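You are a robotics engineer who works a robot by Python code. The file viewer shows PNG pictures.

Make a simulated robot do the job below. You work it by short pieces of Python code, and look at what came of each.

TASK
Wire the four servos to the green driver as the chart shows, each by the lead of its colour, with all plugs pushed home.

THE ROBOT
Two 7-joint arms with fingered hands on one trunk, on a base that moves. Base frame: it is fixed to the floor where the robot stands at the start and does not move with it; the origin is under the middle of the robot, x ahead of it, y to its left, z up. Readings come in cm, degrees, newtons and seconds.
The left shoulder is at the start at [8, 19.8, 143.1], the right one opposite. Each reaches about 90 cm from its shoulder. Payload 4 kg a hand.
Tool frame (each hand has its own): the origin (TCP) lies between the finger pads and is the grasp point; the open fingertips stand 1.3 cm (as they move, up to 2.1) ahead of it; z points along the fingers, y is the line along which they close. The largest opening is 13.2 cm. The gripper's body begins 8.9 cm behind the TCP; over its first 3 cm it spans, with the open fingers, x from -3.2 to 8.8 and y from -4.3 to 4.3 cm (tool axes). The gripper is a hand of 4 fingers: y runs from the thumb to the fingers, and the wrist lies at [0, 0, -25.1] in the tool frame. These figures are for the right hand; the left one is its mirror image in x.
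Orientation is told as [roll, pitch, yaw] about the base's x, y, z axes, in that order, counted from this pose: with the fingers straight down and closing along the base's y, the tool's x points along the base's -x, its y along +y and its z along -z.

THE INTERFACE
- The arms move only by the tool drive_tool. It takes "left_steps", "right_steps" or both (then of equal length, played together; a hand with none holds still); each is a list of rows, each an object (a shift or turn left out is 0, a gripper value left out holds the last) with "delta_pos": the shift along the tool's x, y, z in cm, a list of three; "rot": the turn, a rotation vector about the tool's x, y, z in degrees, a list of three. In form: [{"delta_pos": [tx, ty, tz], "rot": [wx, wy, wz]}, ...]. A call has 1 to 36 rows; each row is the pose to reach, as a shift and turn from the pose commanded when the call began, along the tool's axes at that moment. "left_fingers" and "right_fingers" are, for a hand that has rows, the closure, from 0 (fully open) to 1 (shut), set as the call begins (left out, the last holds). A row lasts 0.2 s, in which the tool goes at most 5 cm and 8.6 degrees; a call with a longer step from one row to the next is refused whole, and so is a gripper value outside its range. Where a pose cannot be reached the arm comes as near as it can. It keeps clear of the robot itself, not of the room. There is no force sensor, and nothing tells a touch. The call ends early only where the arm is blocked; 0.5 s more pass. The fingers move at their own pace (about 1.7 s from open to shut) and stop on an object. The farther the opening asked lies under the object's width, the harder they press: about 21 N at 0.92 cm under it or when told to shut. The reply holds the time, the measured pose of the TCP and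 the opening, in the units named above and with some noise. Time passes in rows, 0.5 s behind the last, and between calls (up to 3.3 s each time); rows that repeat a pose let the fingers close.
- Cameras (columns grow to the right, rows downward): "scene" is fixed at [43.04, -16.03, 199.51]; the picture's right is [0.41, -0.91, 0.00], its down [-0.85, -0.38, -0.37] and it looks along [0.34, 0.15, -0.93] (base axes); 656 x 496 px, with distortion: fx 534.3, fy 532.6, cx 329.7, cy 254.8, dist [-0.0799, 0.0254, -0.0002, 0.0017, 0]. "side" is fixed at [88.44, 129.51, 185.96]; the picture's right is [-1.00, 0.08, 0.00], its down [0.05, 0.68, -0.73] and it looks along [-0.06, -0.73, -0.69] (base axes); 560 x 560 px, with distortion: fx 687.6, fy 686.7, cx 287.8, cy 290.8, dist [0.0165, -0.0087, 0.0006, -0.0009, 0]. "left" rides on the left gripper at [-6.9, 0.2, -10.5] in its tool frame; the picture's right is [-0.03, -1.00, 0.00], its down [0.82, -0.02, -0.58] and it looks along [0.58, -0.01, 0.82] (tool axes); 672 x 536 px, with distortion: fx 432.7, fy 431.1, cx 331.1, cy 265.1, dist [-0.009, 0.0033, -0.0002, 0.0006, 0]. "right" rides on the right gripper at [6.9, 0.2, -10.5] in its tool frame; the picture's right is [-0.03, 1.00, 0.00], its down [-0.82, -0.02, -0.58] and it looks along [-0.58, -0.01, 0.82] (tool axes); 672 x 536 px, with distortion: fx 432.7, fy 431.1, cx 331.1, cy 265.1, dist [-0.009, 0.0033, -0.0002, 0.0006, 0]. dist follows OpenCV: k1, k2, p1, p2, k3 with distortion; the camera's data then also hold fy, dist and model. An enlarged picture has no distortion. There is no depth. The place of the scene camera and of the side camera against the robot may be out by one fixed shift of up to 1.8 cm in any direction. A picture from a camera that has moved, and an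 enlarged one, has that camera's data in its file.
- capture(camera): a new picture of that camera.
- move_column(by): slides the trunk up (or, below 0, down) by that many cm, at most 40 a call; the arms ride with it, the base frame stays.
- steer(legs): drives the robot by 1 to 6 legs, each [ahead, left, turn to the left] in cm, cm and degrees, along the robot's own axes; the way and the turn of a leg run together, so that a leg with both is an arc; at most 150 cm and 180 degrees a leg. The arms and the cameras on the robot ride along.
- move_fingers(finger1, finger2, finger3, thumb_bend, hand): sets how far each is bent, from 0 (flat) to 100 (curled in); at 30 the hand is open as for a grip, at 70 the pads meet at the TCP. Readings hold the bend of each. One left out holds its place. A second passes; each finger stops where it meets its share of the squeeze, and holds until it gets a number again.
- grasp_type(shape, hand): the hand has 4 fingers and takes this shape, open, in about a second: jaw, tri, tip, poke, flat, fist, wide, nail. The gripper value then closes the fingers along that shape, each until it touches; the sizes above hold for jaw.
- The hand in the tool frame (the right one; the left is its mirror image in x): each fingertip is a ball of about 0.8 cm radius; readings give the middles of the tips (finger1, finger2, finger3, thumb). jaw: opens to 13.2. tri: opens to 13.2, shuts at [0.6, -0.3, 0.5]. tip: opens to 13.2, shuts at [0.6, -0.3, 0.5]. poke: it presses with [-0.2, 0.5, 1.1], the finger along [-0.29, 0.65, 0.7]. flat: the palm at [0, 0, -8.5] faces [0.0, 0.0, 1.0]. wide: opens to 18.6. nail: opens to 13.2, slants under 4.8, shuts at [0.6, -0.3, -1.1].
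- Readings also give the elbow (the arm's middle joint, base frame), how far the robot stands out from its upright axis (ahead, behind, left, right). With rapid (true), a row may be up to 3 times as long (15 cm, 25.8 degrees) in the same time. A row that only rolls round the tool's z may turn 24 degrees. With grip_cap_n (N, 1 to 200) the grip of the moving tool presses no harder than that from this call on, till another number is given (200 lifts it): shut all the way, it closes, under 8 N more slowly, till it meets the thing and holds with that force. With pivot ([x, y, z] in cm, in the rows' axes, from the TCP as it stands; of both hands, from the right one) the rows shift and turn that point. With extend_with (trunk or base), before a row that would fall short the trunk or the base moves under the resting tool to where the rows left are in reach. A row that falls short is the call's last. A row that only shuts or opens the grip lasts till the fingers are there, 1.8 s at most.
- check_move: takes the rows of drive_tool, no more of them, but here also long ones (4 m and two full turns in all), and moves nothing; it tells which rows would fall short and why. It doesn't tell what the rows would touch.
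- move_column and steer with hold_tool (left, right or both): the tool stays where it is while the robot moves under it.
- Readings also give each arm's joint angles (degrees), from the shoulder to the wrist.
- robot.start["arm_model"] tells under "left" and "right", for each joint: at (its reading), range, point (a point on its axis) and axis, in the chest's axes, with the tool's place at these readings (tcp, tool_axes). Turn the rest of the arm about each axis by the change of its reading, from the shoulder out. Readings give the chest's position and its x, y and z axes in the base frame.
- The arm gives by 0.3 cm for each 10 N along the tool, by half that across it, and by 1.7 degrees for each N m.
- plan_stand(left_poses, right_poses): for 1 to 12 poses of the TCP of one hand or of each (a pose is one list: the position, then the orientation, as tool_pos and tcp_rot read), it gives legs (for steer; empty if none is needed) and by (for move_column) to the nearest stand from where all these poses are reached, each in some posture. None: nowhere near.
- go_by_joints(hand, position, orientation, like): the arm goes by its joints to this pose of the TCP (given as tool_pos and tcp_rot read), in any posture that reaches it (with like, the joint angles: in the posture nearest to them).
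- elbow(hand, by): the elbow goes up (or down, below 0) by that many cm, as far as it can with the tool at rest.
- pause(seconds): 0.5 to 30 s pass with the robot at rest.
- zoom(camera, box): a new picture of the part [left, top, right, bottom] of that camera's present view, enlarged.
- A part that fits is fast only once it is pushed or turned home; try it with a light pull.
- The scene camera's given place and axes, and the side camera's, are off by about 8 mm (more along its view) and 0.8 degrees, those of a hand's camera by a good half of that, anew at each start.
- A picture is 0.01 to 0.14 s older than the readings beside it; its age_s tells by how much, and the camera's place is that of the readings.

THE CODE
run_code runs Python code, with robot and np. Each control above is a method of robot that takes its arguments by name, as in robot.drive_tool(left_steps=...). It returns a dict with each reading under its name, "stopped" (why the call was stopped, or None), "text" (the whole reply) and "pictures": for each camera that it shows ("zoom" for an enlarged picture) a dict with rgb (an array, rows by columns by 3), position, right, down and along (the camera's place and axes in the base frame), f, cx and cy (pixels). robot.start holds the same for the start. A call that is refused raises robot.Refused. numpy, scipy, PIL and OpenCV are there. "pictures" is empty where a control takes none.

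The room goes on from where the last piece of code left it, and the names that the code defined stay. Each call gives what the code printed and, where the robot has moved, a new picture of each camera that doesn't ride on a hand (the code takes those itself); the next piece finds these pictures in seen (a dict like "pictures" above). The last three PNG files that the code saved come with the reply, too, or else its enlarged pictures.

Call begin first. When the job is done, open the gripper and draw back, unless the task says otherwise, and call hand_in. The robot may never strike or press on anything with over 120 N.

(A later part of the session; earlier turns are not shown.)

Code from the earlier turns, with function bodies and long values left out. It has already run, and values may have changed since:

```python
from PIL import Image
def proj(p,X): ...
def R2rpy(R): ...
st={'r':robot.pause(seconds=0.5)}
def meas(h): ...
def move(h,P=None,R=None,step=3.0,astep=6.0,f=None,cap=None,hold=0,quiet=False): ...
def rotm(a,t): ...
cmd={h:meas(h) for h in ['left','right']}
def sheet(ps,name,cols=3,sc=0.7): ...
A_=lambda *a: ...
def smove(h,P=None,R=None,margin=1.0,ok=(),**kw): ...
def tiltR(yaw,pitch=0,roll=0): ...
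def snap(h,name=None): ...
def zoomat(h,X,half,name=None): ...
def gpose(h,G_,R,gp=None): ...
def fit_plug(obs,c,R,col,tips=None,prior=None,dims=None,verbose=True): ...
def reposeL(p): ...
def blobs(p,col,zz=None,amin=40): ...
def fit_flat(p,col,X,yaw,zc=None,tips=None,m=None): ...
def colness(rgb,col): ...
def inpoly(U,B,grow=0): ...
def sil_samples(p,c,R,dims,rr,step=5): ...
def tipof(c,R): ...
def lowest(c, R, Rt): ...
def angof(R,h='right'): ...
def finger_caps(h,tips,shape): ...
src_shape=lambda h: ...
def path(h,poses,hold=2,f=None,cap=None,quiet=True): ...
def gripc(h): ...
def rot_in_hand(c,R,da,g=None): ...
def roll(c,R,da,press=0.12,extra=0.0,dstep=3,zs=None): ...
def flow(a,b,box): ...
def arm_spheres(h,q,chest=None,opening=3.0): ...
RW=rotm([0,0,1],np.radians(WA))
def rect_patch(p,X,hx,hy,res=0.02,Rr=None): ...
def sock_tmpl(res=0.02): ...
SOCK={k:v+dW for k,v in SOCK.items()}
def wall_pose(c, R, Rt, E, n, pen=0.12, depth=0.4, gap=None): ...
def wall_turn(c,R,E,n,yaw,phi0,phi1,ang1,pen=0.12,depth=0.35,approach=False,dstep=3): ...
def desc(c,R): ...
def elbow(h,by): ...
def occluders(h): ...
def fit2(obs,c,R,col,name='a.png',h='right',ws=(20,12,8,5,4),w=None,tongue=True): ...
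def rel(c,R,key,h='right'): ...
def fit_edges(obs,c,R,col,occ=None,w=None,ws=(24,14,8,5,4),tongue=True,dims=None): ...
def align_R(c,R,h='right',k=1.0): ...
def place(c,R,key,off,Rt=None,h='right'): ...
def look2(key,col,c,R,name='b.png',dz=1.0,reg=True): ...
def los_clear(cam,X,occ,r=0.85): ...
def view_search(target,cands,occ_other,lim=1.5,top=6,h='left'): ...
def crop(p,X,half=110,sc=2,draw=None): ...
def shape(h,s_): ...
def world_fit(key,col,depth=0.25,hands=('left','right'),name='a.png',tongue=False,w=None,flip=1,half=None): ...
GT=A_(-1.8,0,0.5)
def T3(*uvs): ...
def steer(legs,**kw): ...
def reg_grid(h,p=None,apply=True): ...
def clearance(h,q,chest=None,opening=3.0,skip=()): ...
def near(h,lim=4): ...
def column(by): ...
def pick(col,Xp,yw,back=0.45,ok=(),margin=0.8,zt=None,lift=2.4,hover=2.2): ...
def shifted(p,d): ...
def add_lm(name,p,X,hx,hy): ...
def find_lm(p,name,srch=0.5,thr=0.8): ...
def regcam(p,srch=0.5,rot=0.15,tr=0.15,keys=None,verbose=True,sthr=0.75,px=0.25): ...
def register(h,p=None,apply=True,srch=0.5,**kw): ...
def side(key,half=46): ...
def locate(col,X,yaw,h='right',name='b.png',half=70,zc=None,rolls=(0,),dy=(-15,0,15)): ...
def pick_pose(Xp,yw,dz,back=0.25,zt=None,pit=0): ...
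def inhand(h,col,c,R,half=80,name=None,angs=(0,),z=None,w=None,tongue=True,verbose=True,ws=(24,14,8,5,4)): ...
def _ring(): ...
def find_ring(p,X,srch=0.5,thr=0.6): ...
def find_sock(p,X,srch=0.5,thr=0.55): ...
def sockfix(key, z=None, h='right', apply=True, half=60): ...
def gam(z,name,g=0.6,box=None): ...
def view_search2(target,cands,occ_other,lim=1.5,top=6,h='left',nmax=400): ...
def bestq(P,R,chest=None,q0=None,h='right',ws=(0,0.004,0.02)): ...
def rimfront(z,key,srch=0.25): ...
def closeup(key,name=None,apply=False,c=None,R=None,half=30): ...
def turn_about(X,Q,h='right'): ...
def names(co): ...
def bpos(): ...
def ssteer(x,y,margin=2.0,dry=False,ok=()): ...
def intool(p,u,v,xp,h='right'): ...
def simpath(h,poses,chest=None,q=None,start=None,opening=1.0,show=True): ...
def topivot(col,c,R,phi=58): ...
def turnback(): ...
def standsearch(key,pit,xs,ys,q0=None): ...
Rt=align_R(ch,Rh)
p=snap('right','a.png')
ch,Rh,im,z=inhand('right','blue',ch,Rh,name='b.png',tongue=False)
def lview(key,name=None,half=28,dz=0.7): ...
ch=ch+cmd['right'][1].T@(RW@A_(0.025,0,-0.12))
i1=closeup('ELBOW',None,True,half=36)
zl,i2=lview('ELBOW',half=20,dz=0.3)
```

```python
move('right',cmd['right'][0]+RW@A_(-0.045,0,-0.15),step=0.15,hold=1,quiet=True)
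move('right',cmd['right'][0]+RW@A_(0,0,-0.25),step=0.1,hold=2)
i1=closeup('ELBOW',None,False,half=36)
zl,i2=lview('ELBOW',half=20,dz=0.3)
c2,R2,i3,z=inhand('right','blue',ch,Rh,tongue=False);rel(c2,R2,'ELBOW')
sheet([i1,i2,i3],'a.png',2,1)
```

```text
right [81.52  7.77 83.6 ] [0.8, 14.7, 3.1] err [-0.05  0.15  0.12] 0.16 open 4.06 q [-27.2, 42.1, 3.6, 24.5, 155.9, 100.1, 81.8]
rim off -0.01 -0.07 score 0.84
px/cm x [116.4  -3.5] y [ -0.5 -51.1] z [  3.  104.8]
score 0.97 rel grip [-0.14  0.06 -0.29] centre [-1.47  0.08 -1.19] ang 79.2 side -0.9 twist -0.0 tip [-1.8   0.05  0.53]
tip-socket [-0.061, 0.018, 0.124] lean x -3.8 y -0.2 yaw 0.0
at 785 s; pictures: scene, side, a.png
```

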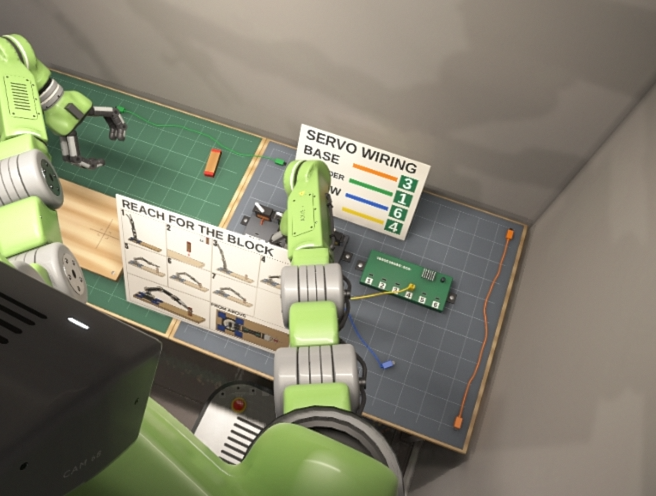

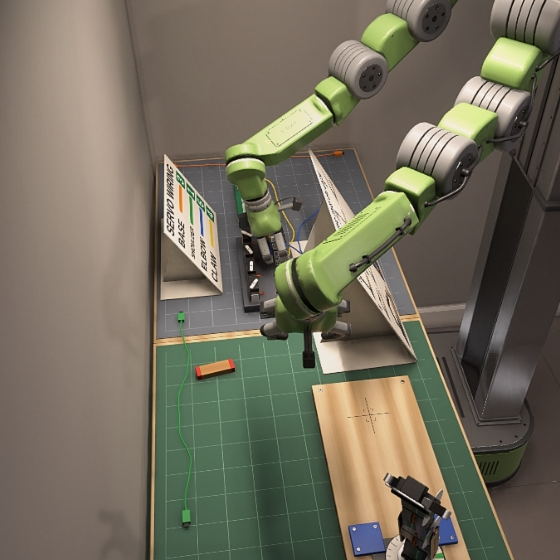

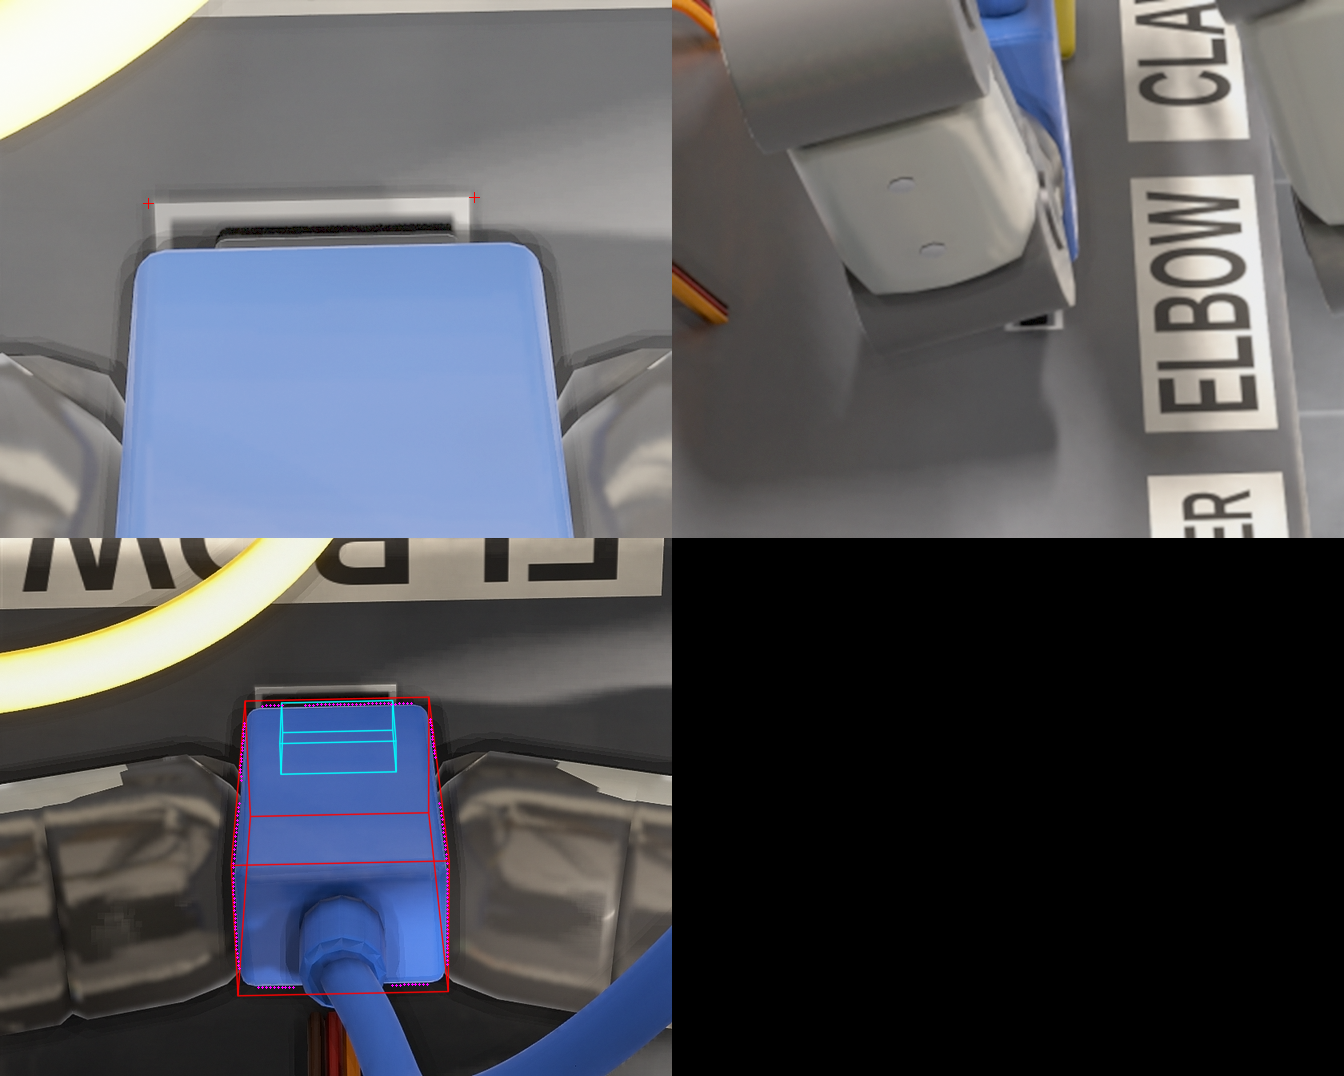

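```python
ch,Rh=c2,R2
move('right',cmd['right'][0]+[0,0,0.16],step=0.16,hold=1,quiet=True)
Q=rotm(RW[:,1],np.radians(-2.0));Pn,Rn=turn_about(SOCK['ELBOW']+[0,0,0.16],Q)
move('right',Pn+RW@A_(0,-0.08,0),Rn,hold=3)
i1=closeup('ELBOW',None,False,half=30)
move('right',cmd['right'][0]+[0,0,-0.12],step=0.06,hold=2)
i2=closeup('ELBOW',None,False,half=30)
zl,i3=lview('ELBOW',half=20,dz=0.3)
c2,R2,i4,z=inhand('right','blue',ch,Rh,tongue=False);rel(c2,R2,'ELBOW')
sheet([i1,i2,i3,i4],'a.png',2,1)
```

```text
right [81.33  7.71 83.61] [0.6, 12.6, 3.0] err [-0.2   0.17  0.03] 0.15 open 4.06 q [-27.7, 35.4, 9.0, 29.6, 153.7, 102.7, 81.6]
rim off 0.04 -0.02 score 0.78
right [81.29  7.76 83.52] [0.6, 12.6, 3.0] err [-0.24  0.22  0.06] 0.15 open 4.06 q [-27.7, 35.9, 8.6, 29.3, 153.9, 102.3, 81.8]
rim off 0.00 -0.03 score 0.83
px/cm x [116.4  -3.5] y [ -0.5 -51.1] z [  3.  104.8]
score 0.98 rel grip [-0.15  0.05 -0.29] centre [-1.46  0.07 -1.19] ang 78.7 side 0.1 twist -0.2 tip [-1.81  0.07  0.53]
tip-socket [-0.051, -0.044, 0.166] lean x -1.2 y 0.8 yaw -0.1
at 787 s; pictures: scene, side, a.png
```

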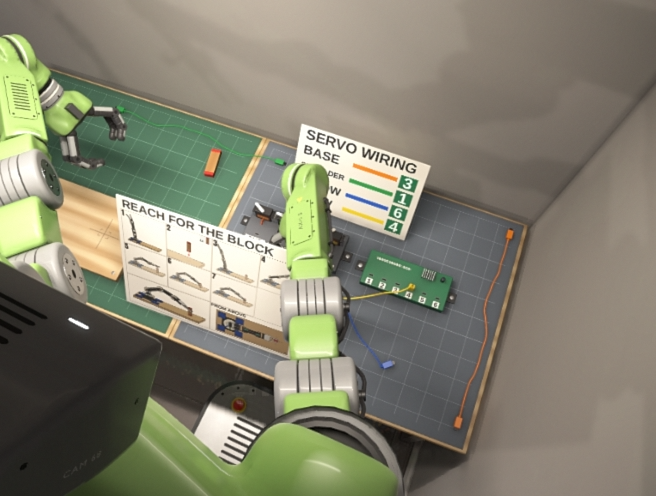

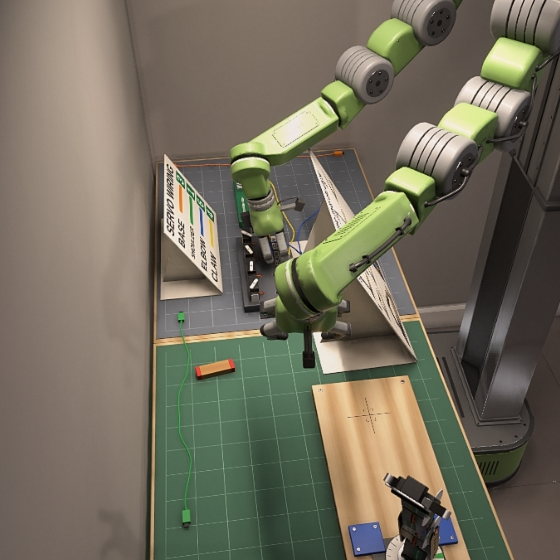

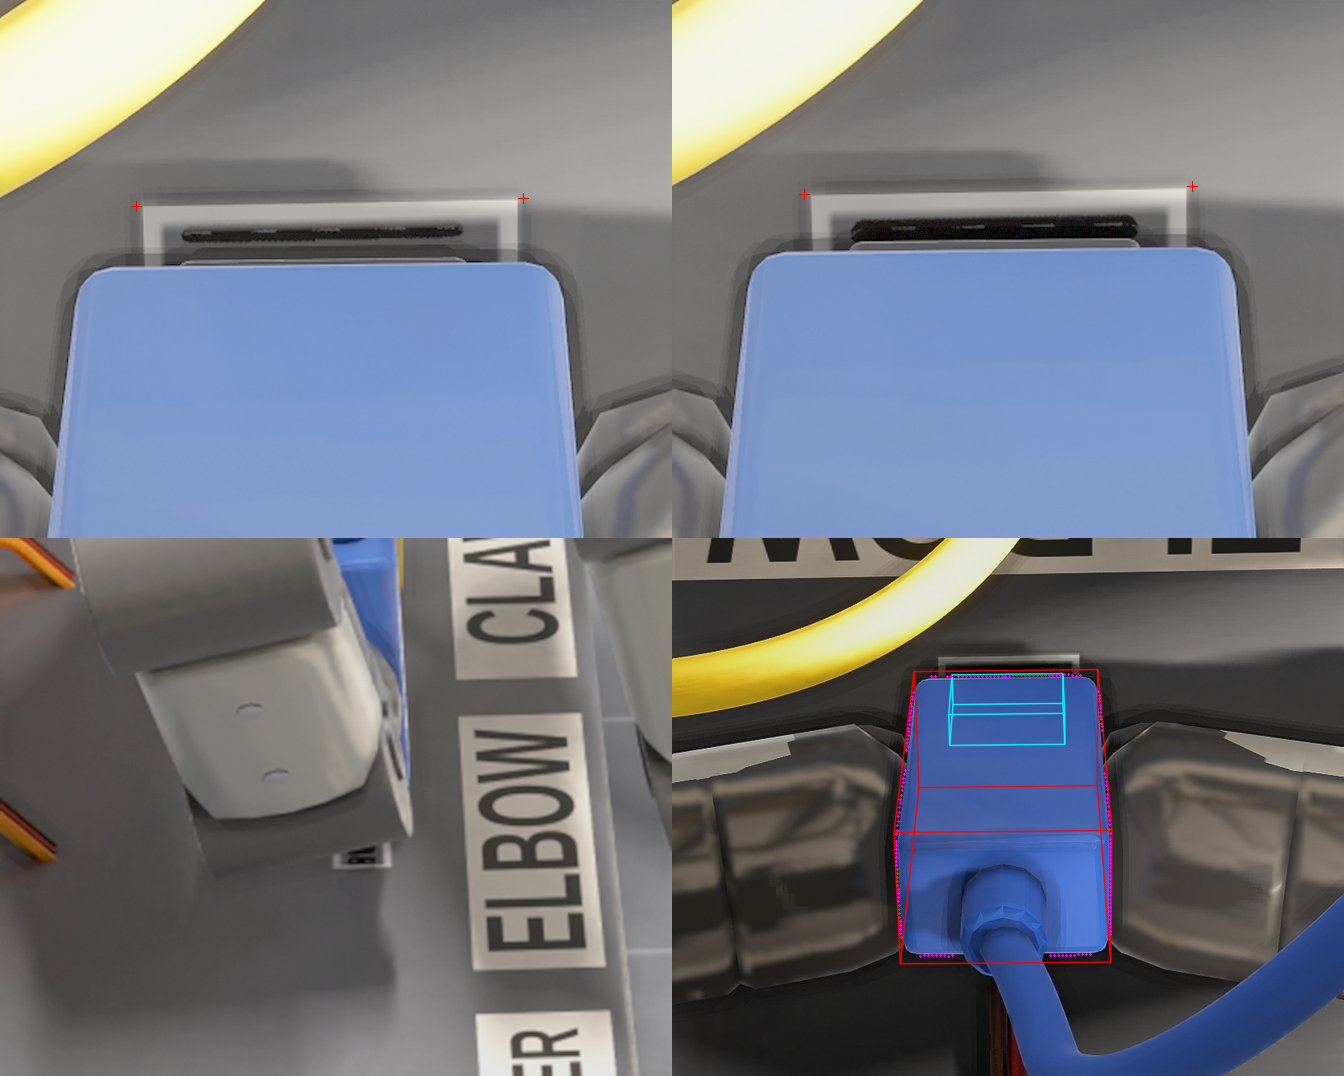

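```python
ch,Rh=c2,R2
move('right',cmd['right'][0]+RW@A_(-0.015,0,-0.08),step=0.08,hold=1,quiet=True)
move('right',f=0.97,cap=18,hold=8);print(st['r']['right_fingertips'])
ims=[closeup('ELBOW',None,False,half=36)]
for i in range(2):
    move('right',cmd['right'][0]+RW@A_(0,-0.02,-0.25),step=0.09,hold=1);ims.append(closeup('ELBOW',None,False,half=36))
c2,R2,i4,z=inhand('right','blue',ch,Rh,tongue=False);rel(c2,R2,'ELBOW');print(near('right'))
sheet(ims+[i4],'a.png',2,1);p=snap('right','b.png')
```

```text
right [81.64  7.68 83.57] [0.6, 12.2, 2.9] err [0.12 0.14 0.19] 0.4 open 0.19 q [-27.7, 35.8, 8.7, 29.5, 153.9, 102.2, 81.8]
[[1.77, -0.09, -1.11], [-1.78, 1.05, -0.61], [-1.76, -1.07, -0.61], [1.72, -1.92, -1.11]]
rim off -0.25 -0.10 score 0.74
right [81.41  7.8  83.54] [0.6, 12.2, 2.9] err [-0.11  0.28  0.41] 0.4 open 0.18 q [-27.6, 36.3, 8.1, 29.1, 154.1, 101.6, 82.1]
rim off 0.14 -0.09 score 0.33
right [81.31  7.65 82.99] [0.5, 12.6, 2.9] err [-0.21  0.15  0.11] 0.27 open 0.68 q [-27.7, 37.6, 6.4, 28.0, 155.0, 100.0, 82.6]
rim off -0.17 -0.21 score 0.64
score 1.00 rel grip [-0.34  0.06 -0.33] centre [-1.39  0.06 -1.47] ang 76.6 side 1.6 twist 0.0 tip [-1.8   0.11  0.23]
tip-socket [-0.014, -0.05, -0.127] lean x 0.8 y 2.4 yaw 0.1
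{'card': (0.6, 'fore'), 'servos': (2.0, 'finger'), 'plate': (0.4, 'finger'), 'table': (2.6, 'finger')}
at 796 s; pictures: scene, side, a.png, b.png
```

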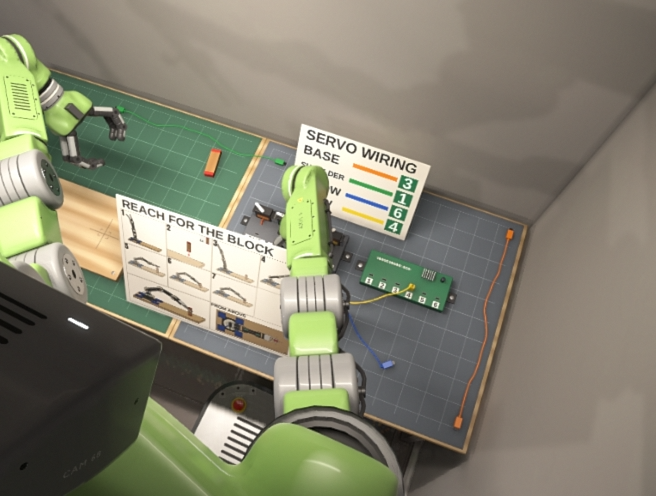

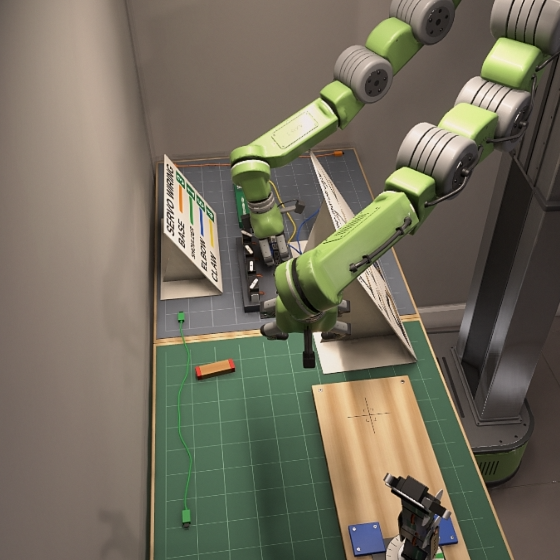

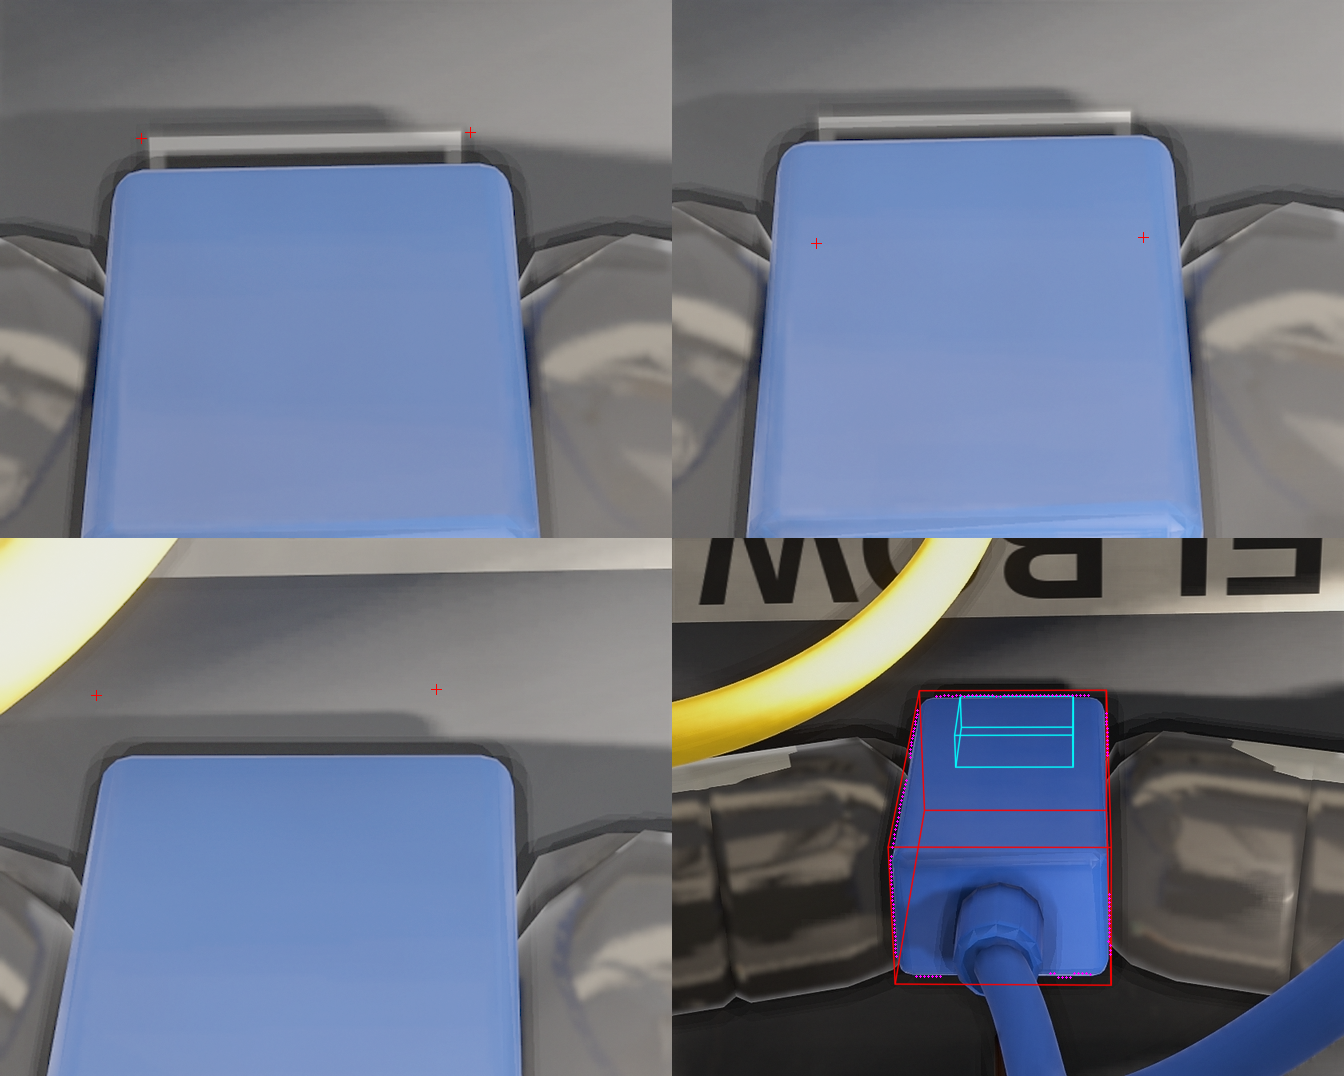

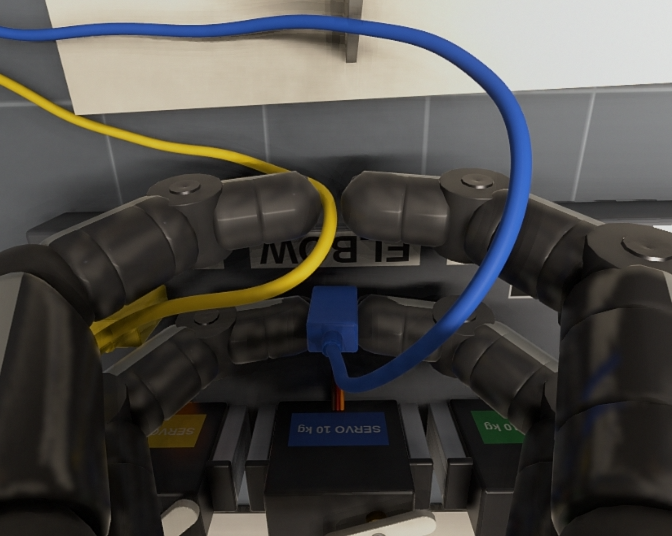

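```python
ch,Rh=c2,R2
print(st['r']['right_fingertips'])
elbow('right',4);print(near('right'))
ims=[]
for i in range(2):
    move('right',cmd['right'][0]+RW@A_(0,0.02,-0.17),step=0.09,hold=1);ims.append(closeup('ELBOW',None,False,half=50));print(st['r']['right_fingertips'])
c2,R2,i4,z=inhand('right','blue',ch,Rh,tongue=False);rel(c2,R2,'ELBOW');print(near('right'))
zl,i3=lview('ELBOW',half=20,dz=0.3)
sheet(ims+[i4,i3],'a.png',2,1)
```

```text
[[1.74, 1.03, -1.11], [-1.86, 1.25, -1.21], [-1.73, -1.23, -1.21], [1.83, -1.01, -0.95]]
elbow [63.72, -4.76, 123.97] [-27.7, 38.1, 19.1, 7.4, 159.3, 90.1, 86.0] [-0.2   0.26  0.11] chest axes: [[1.0, 0.0001, -0.0025], [-0.0001, 1.0, -0.002], [0.0025, 0.002, 1.0]]
{'card': (2.4, 'fore'), 'servos': (2.0, 'finger'), 'plate': (0.5, 'finger'), 'table': (2.7, 'finger')}
right [81.43  7.71 82.96] [0.6, 12.3, 3.1] err [-0.09  0.19  0.25] 0.29 open 0.47 q [-27.6, 37.7, 19.1, 8.5, 158.9, 90.9, 85.8]
rim off -0.18 -0.11 score 0.27
[[1.74, 1.03, -1.11], [-1.82, 1.15, -0.98], [-1.81, -1.21, -1.02], [1.83, -1.01, -0.95]]
right [81.45  7.61 82.75] [0.5, 12.3, 3.1] err [-0.07  0.07  0.21] 0.35 open 0.49 q [-27.7, 36.3, 18.6, 12.4, 157.8, 93.5, 85.0]
rim off -0.18 -0.12 score 0.26
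[[1.74, 1.03, -1.11], [-1.77, 1.15, -1.11], [-1.81, -1.21, -1.02], [1.83, -1.01, -0.95]]
score 0.98 rel grip [-0.49  0.05 -0.29] centre [-1.43  0.02 -1.51] ang 82.1 side 0.0 twist -0.0 tip [-1.67  0.02  0.22]
tip-socket [-0.132, -0.096, -0.43] lean x -4.7 y 0.7 yaw -0.0
{'card': (1.6, 'fore'), 'servos': (1.8, 'finger'), 'plate': (0.3, 'finger'), 'table': (2.5, 'finger')}
px/cm x [116.4  -3.5] y [ -0.5 -51.1] z [  3.  104.8]
at 799 s; pictures: scene, side, a.png
```

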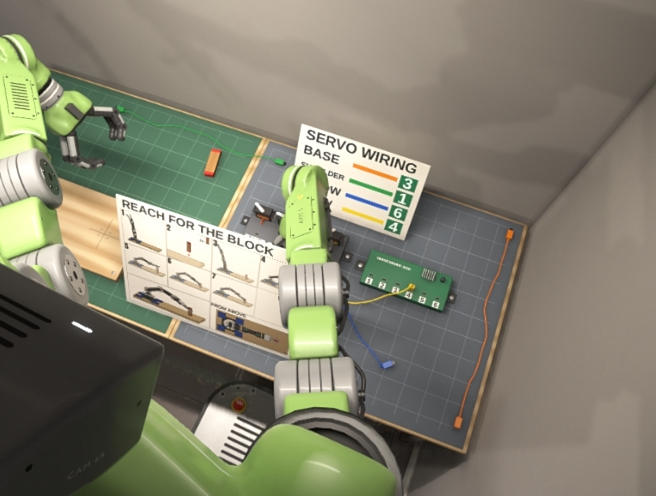

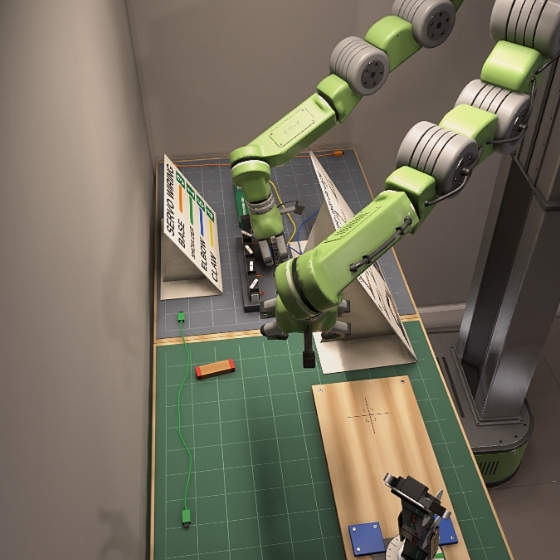

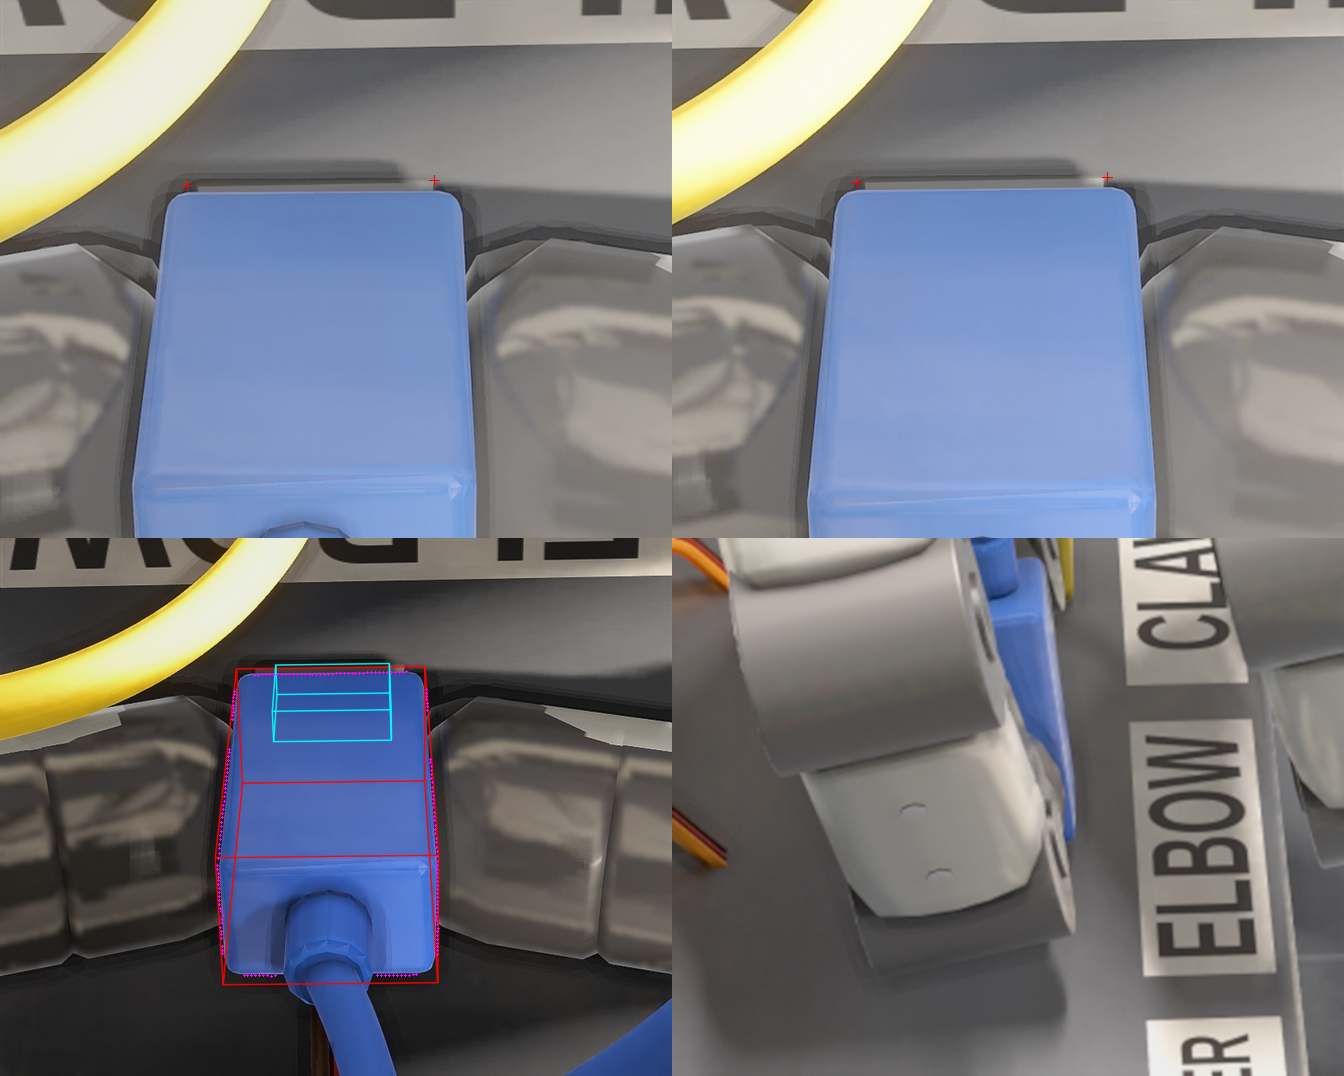

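```python
move('right',cmd['right'][0]+RW@A_(-0.03,0,0.14),step=0.14,hold=0,quiet=True)
move('right',f=0.84,hold=5,quiet=True)
move('right',cmd['right'][0]+RW@A_(0,0.1,1.3),step=0.4,hold=0,quiet=True)
move('right',f=0.70,hold=4,quiet=True)
move('right',cmd['right'][0]+RW@A_(0,0,1.4),step=0.4,hold=2)
p=snap('right','a.png');zl,i3=lview('ELBOW','b.png',half=60,dz=2)
```

```text
right [81.21  7.84 85.47] [0.5, 12.5, 3.0] err [-0.27  0.2   0.09] 0.24 open 3.89 q [-27.9, 28.1, 29.0, 17.7, 153.3, 103.6, 81.5]
px/cm x [41.5 -1.2] y [ -0.2 -18.2] z [ 1.1 37.3]
at 807 s; pictures: scene, side, a.png, b.png
```

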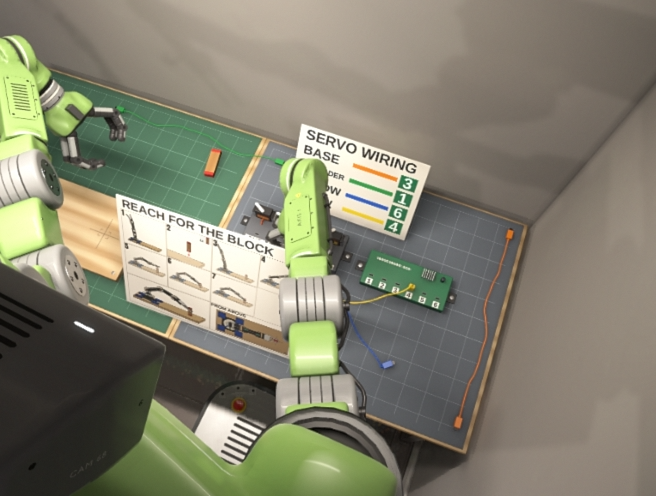

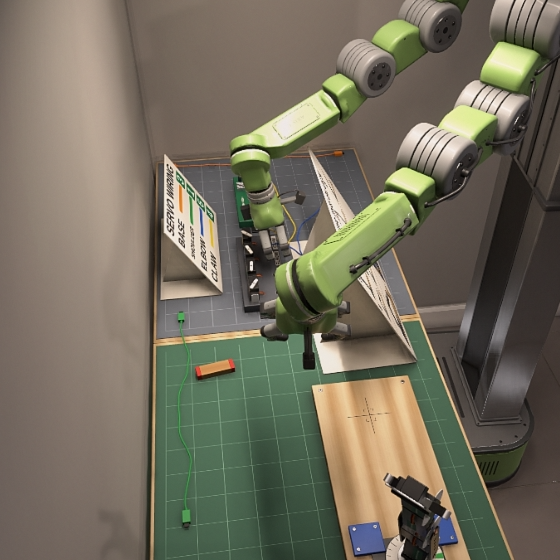

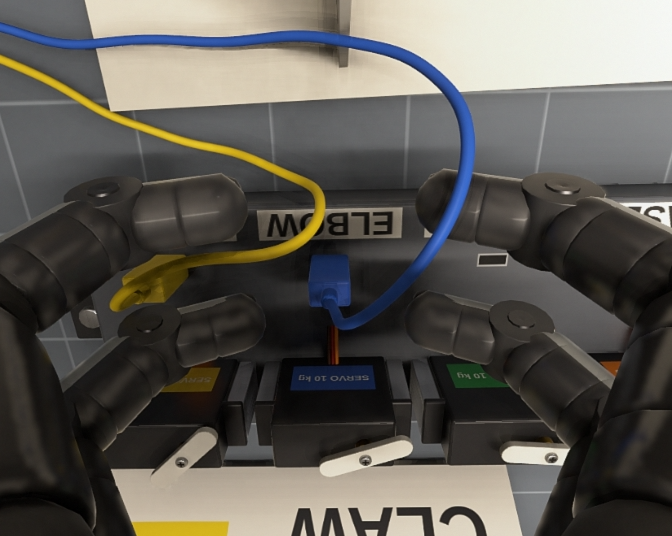

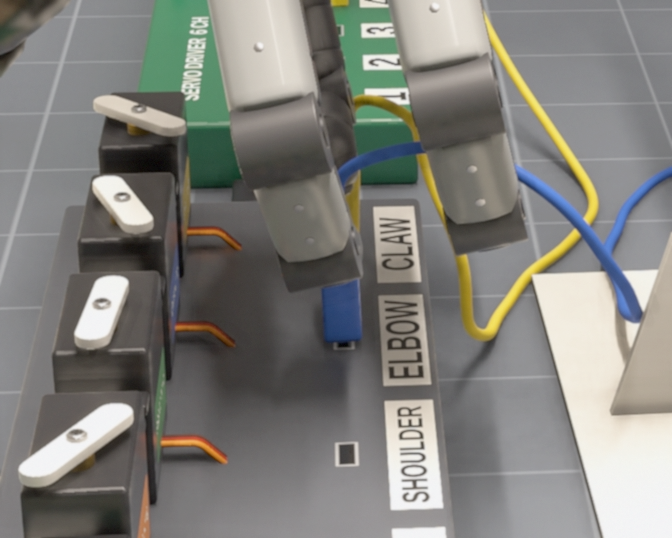

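```python
move('right',cmd['right'][0]+RW@A_(0,0.9,0.5),f=0.64,step=0.3,hold=3,quiet=True)
move('right',cmd['right'][0]+RW@A_(0.2,0.6,1.5),step=0.4,hold=1,quiet=True)
i1=snap('right')['rgb']
smove('right',cmd['right'][0]+RW@A_(0.3,0,3.0),step=0.8,hold=2,quiet=True)
i2=snap('right')['rgb'];sheet([i1,i2],'a.png',2,1)
zl,i3=lview('ELBOW','b.png',half=60,dz=2)
```

```text
px/cm x [41.5 -1.2] y [ -0.2 -18.2] z [ 1.1 37.3]
at 811 s; pictures: scene, side, a.png, b.png
```

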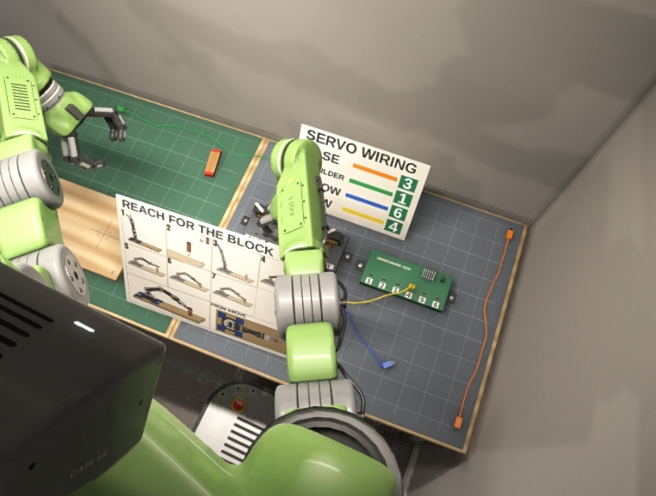

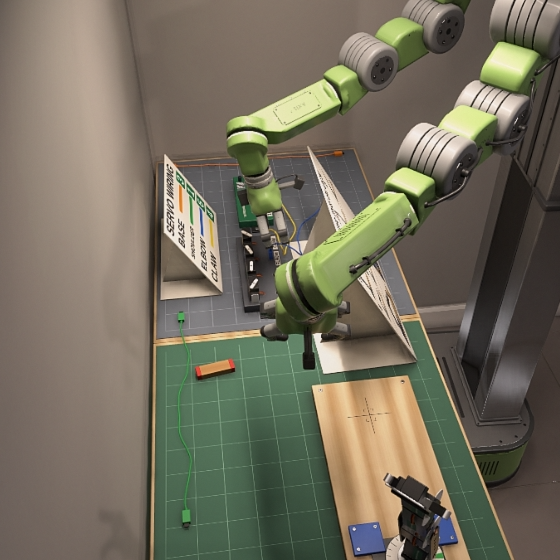

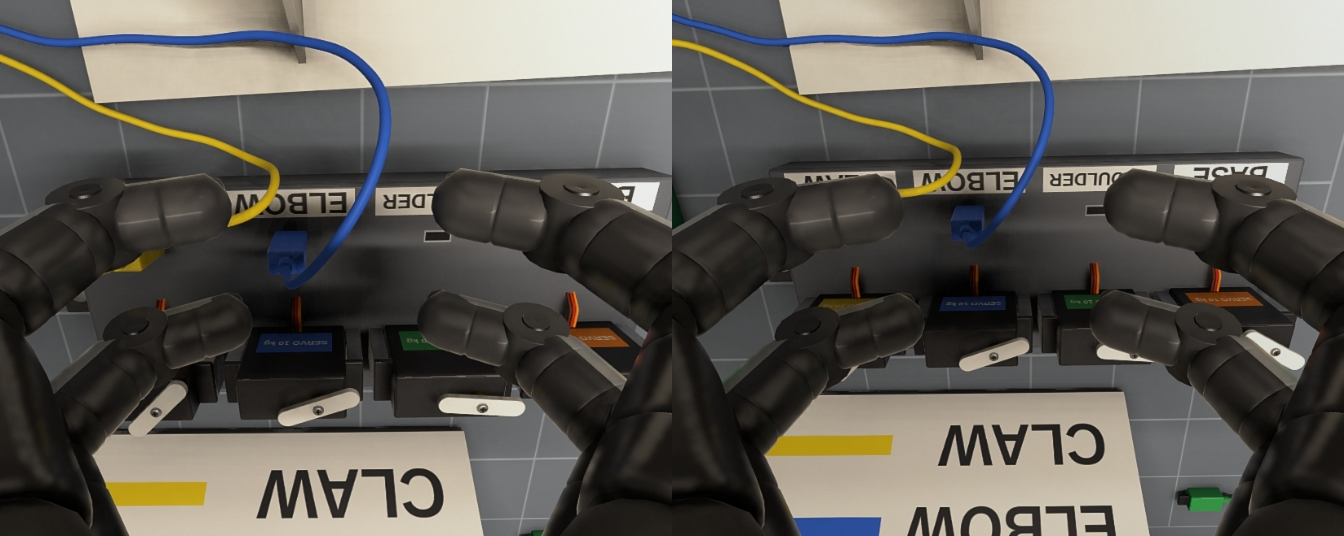

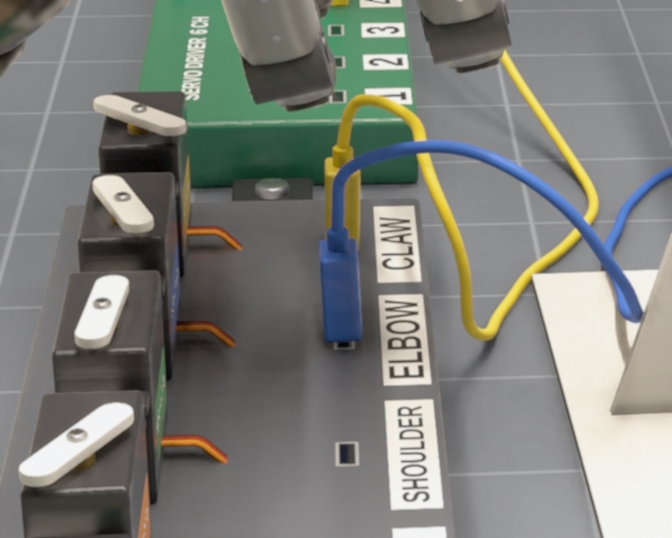

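```python
def regrip(key,H,pit=10,yaw=2.9,f0=0.72,ok=('plate','driver'),dx=0.0,dy=-0.08):
    Rt=tiltR(yaw,pit);off=RW@A_(dx,0,0)+Rt[:,1]*dy
    smove('right',gpose('right',SOCK[key]+off+RW@A_(0.2,0,H+4.5),Rt,GT),Rt,f=f0,step=1.0,hold=3,margin=0.5,quiet=True,ok=ok)
    register('right')
    smove('right',gpose('right',SOCK[key]+off+[0,0,H+1.6],Rt,GT),Rt,step=0.6,hold=3,margin=0.4,ok=ok)
    p=snap('right');register('right',p)
    move('right',gpose('right',SOCK[key]+off+[0,0,H+1.6],Rt,GT),Rt,hold=2,quiet=True)
    return snap('right','b.png')
shape('right','tip');move('right',f=0.72,hold=6,quiet=True)
p=regrip('ELBOW',0.26,11);print(near('right'))
zl,i3=lview('ELBOW','a.png',half=40,dz=1.5)
```

```text
register: nothing
right [81.32  7.67 85.23] [-0.4, 11.3, 2.7] err [-0.24  0.08  0.15] 0.51 open 3.78 q [-28.3, 26.9, 28.9, 19.6, 152.3, 103.3, 82.4]
   near {'card': (2.2, 'fore'), 'servos': (2.5, 'finger'), 'plate': (1.2, 'finger')}
reg ['SHOULDER'] shift [-0.02  0.02  0.   -0.   -0.    0.  ] res 0.0
{'card': (2.2, 'fore'), 'servos': (2.4, 'finger'), 'plate': (1.3, 'finger'), 'table': (3.4, 'finger')}
px/cm x [62.2 -1.9] y [ -0.2 -27.3] z [ 1.6 56. ]
at 822 s; pictures: scene, side, b.png, a.png
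```

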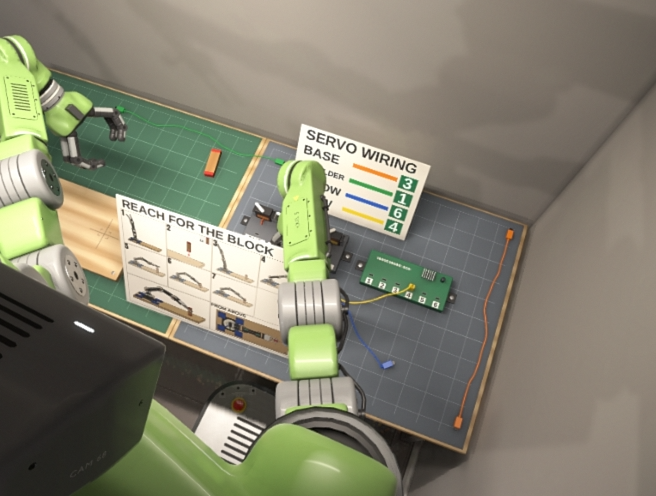

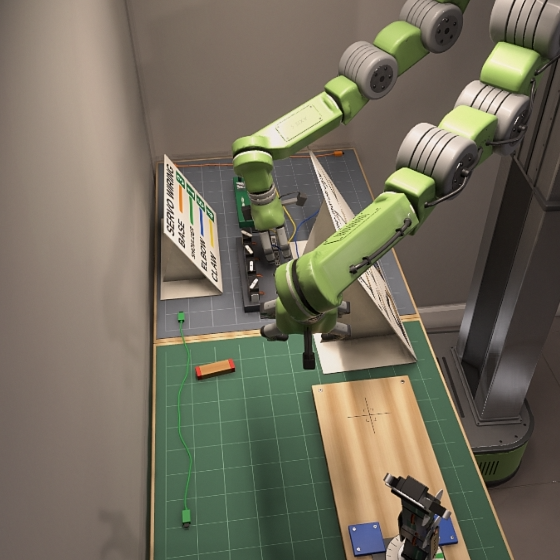

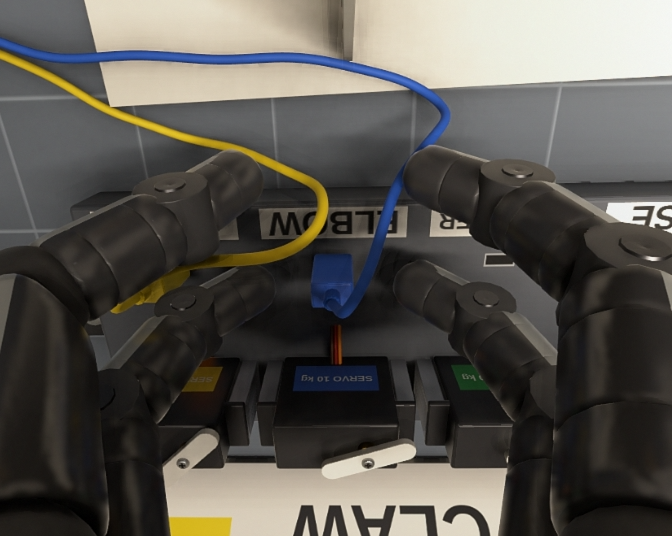

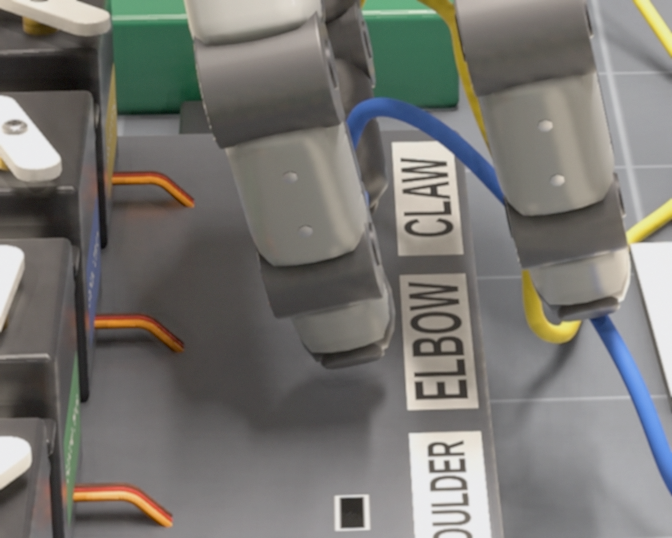

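```python
def pushhome(key,H,xc=-0.13,extra=0.62,half=60,f1=0.74):
    move('right',f=0.98,cap=200,hold=8);print(st['r']['right_fingertips'])
    P0=cmd['right'][0].copy();e0=meas('right')[0]-P0
    def cu(): 
        z=zoomat('right',SOCK[key]+[0,0,0.6],half);return (255*(z['rgb']/255.)**0.6).astype(np.uint8)
    ims=[cu()];T=H+extra
    for s_ in (0.45,0.75,1.0):
        move('right',P0+RW@A_(xc*s_,0,-T*s_),step=0.1,hold=2,quiet=True);m=meas('right')[0]
        print('cmd %.2f'%(T*s_),'moved',(m-P0-e0).round(2),'lag %.2f'%(m[2]-e0[2]-cmd['right'][0][2]),near('right',2));ims.append(cu())
    sheet(ims,'a.png',2,1);return P0,e0
P0,e0=pushhome('ELBOW',0.26)
```

```text
right [81.29  7.7  85.25] [-0.4, 11.1, 2.8] err [-0.27  0.11  0.17] 0.41 open 0.45 q [-28.3, 26.8, 29.1, 19.7, 152.3, 103.4, 82.4]
[[1.83, 0.53, 0.27], [-1.83, 1.23, 0.63], [-1.85, -1.32, 0.59], [1.86, -0.75, 0.47]]
cmd 0.40 moved [ 0.1  -0.02 -0.3 ] lag 0.10 {'plate': (1.2, 'finger')}
cmd 0.66 moved [-0.08  0.09 -0.52] lag 0.14 {'card': (1.8, 'fore'), 'plate': (0.8, 'finger')}
cmd 0.88 moved [ 0.09  0.11 -0.63] lag 0.25 {'card': (1.7, 'fore'), 'plate': (0.6, 'finger')}
at 833 s; pictures: scene, side, a.png
```

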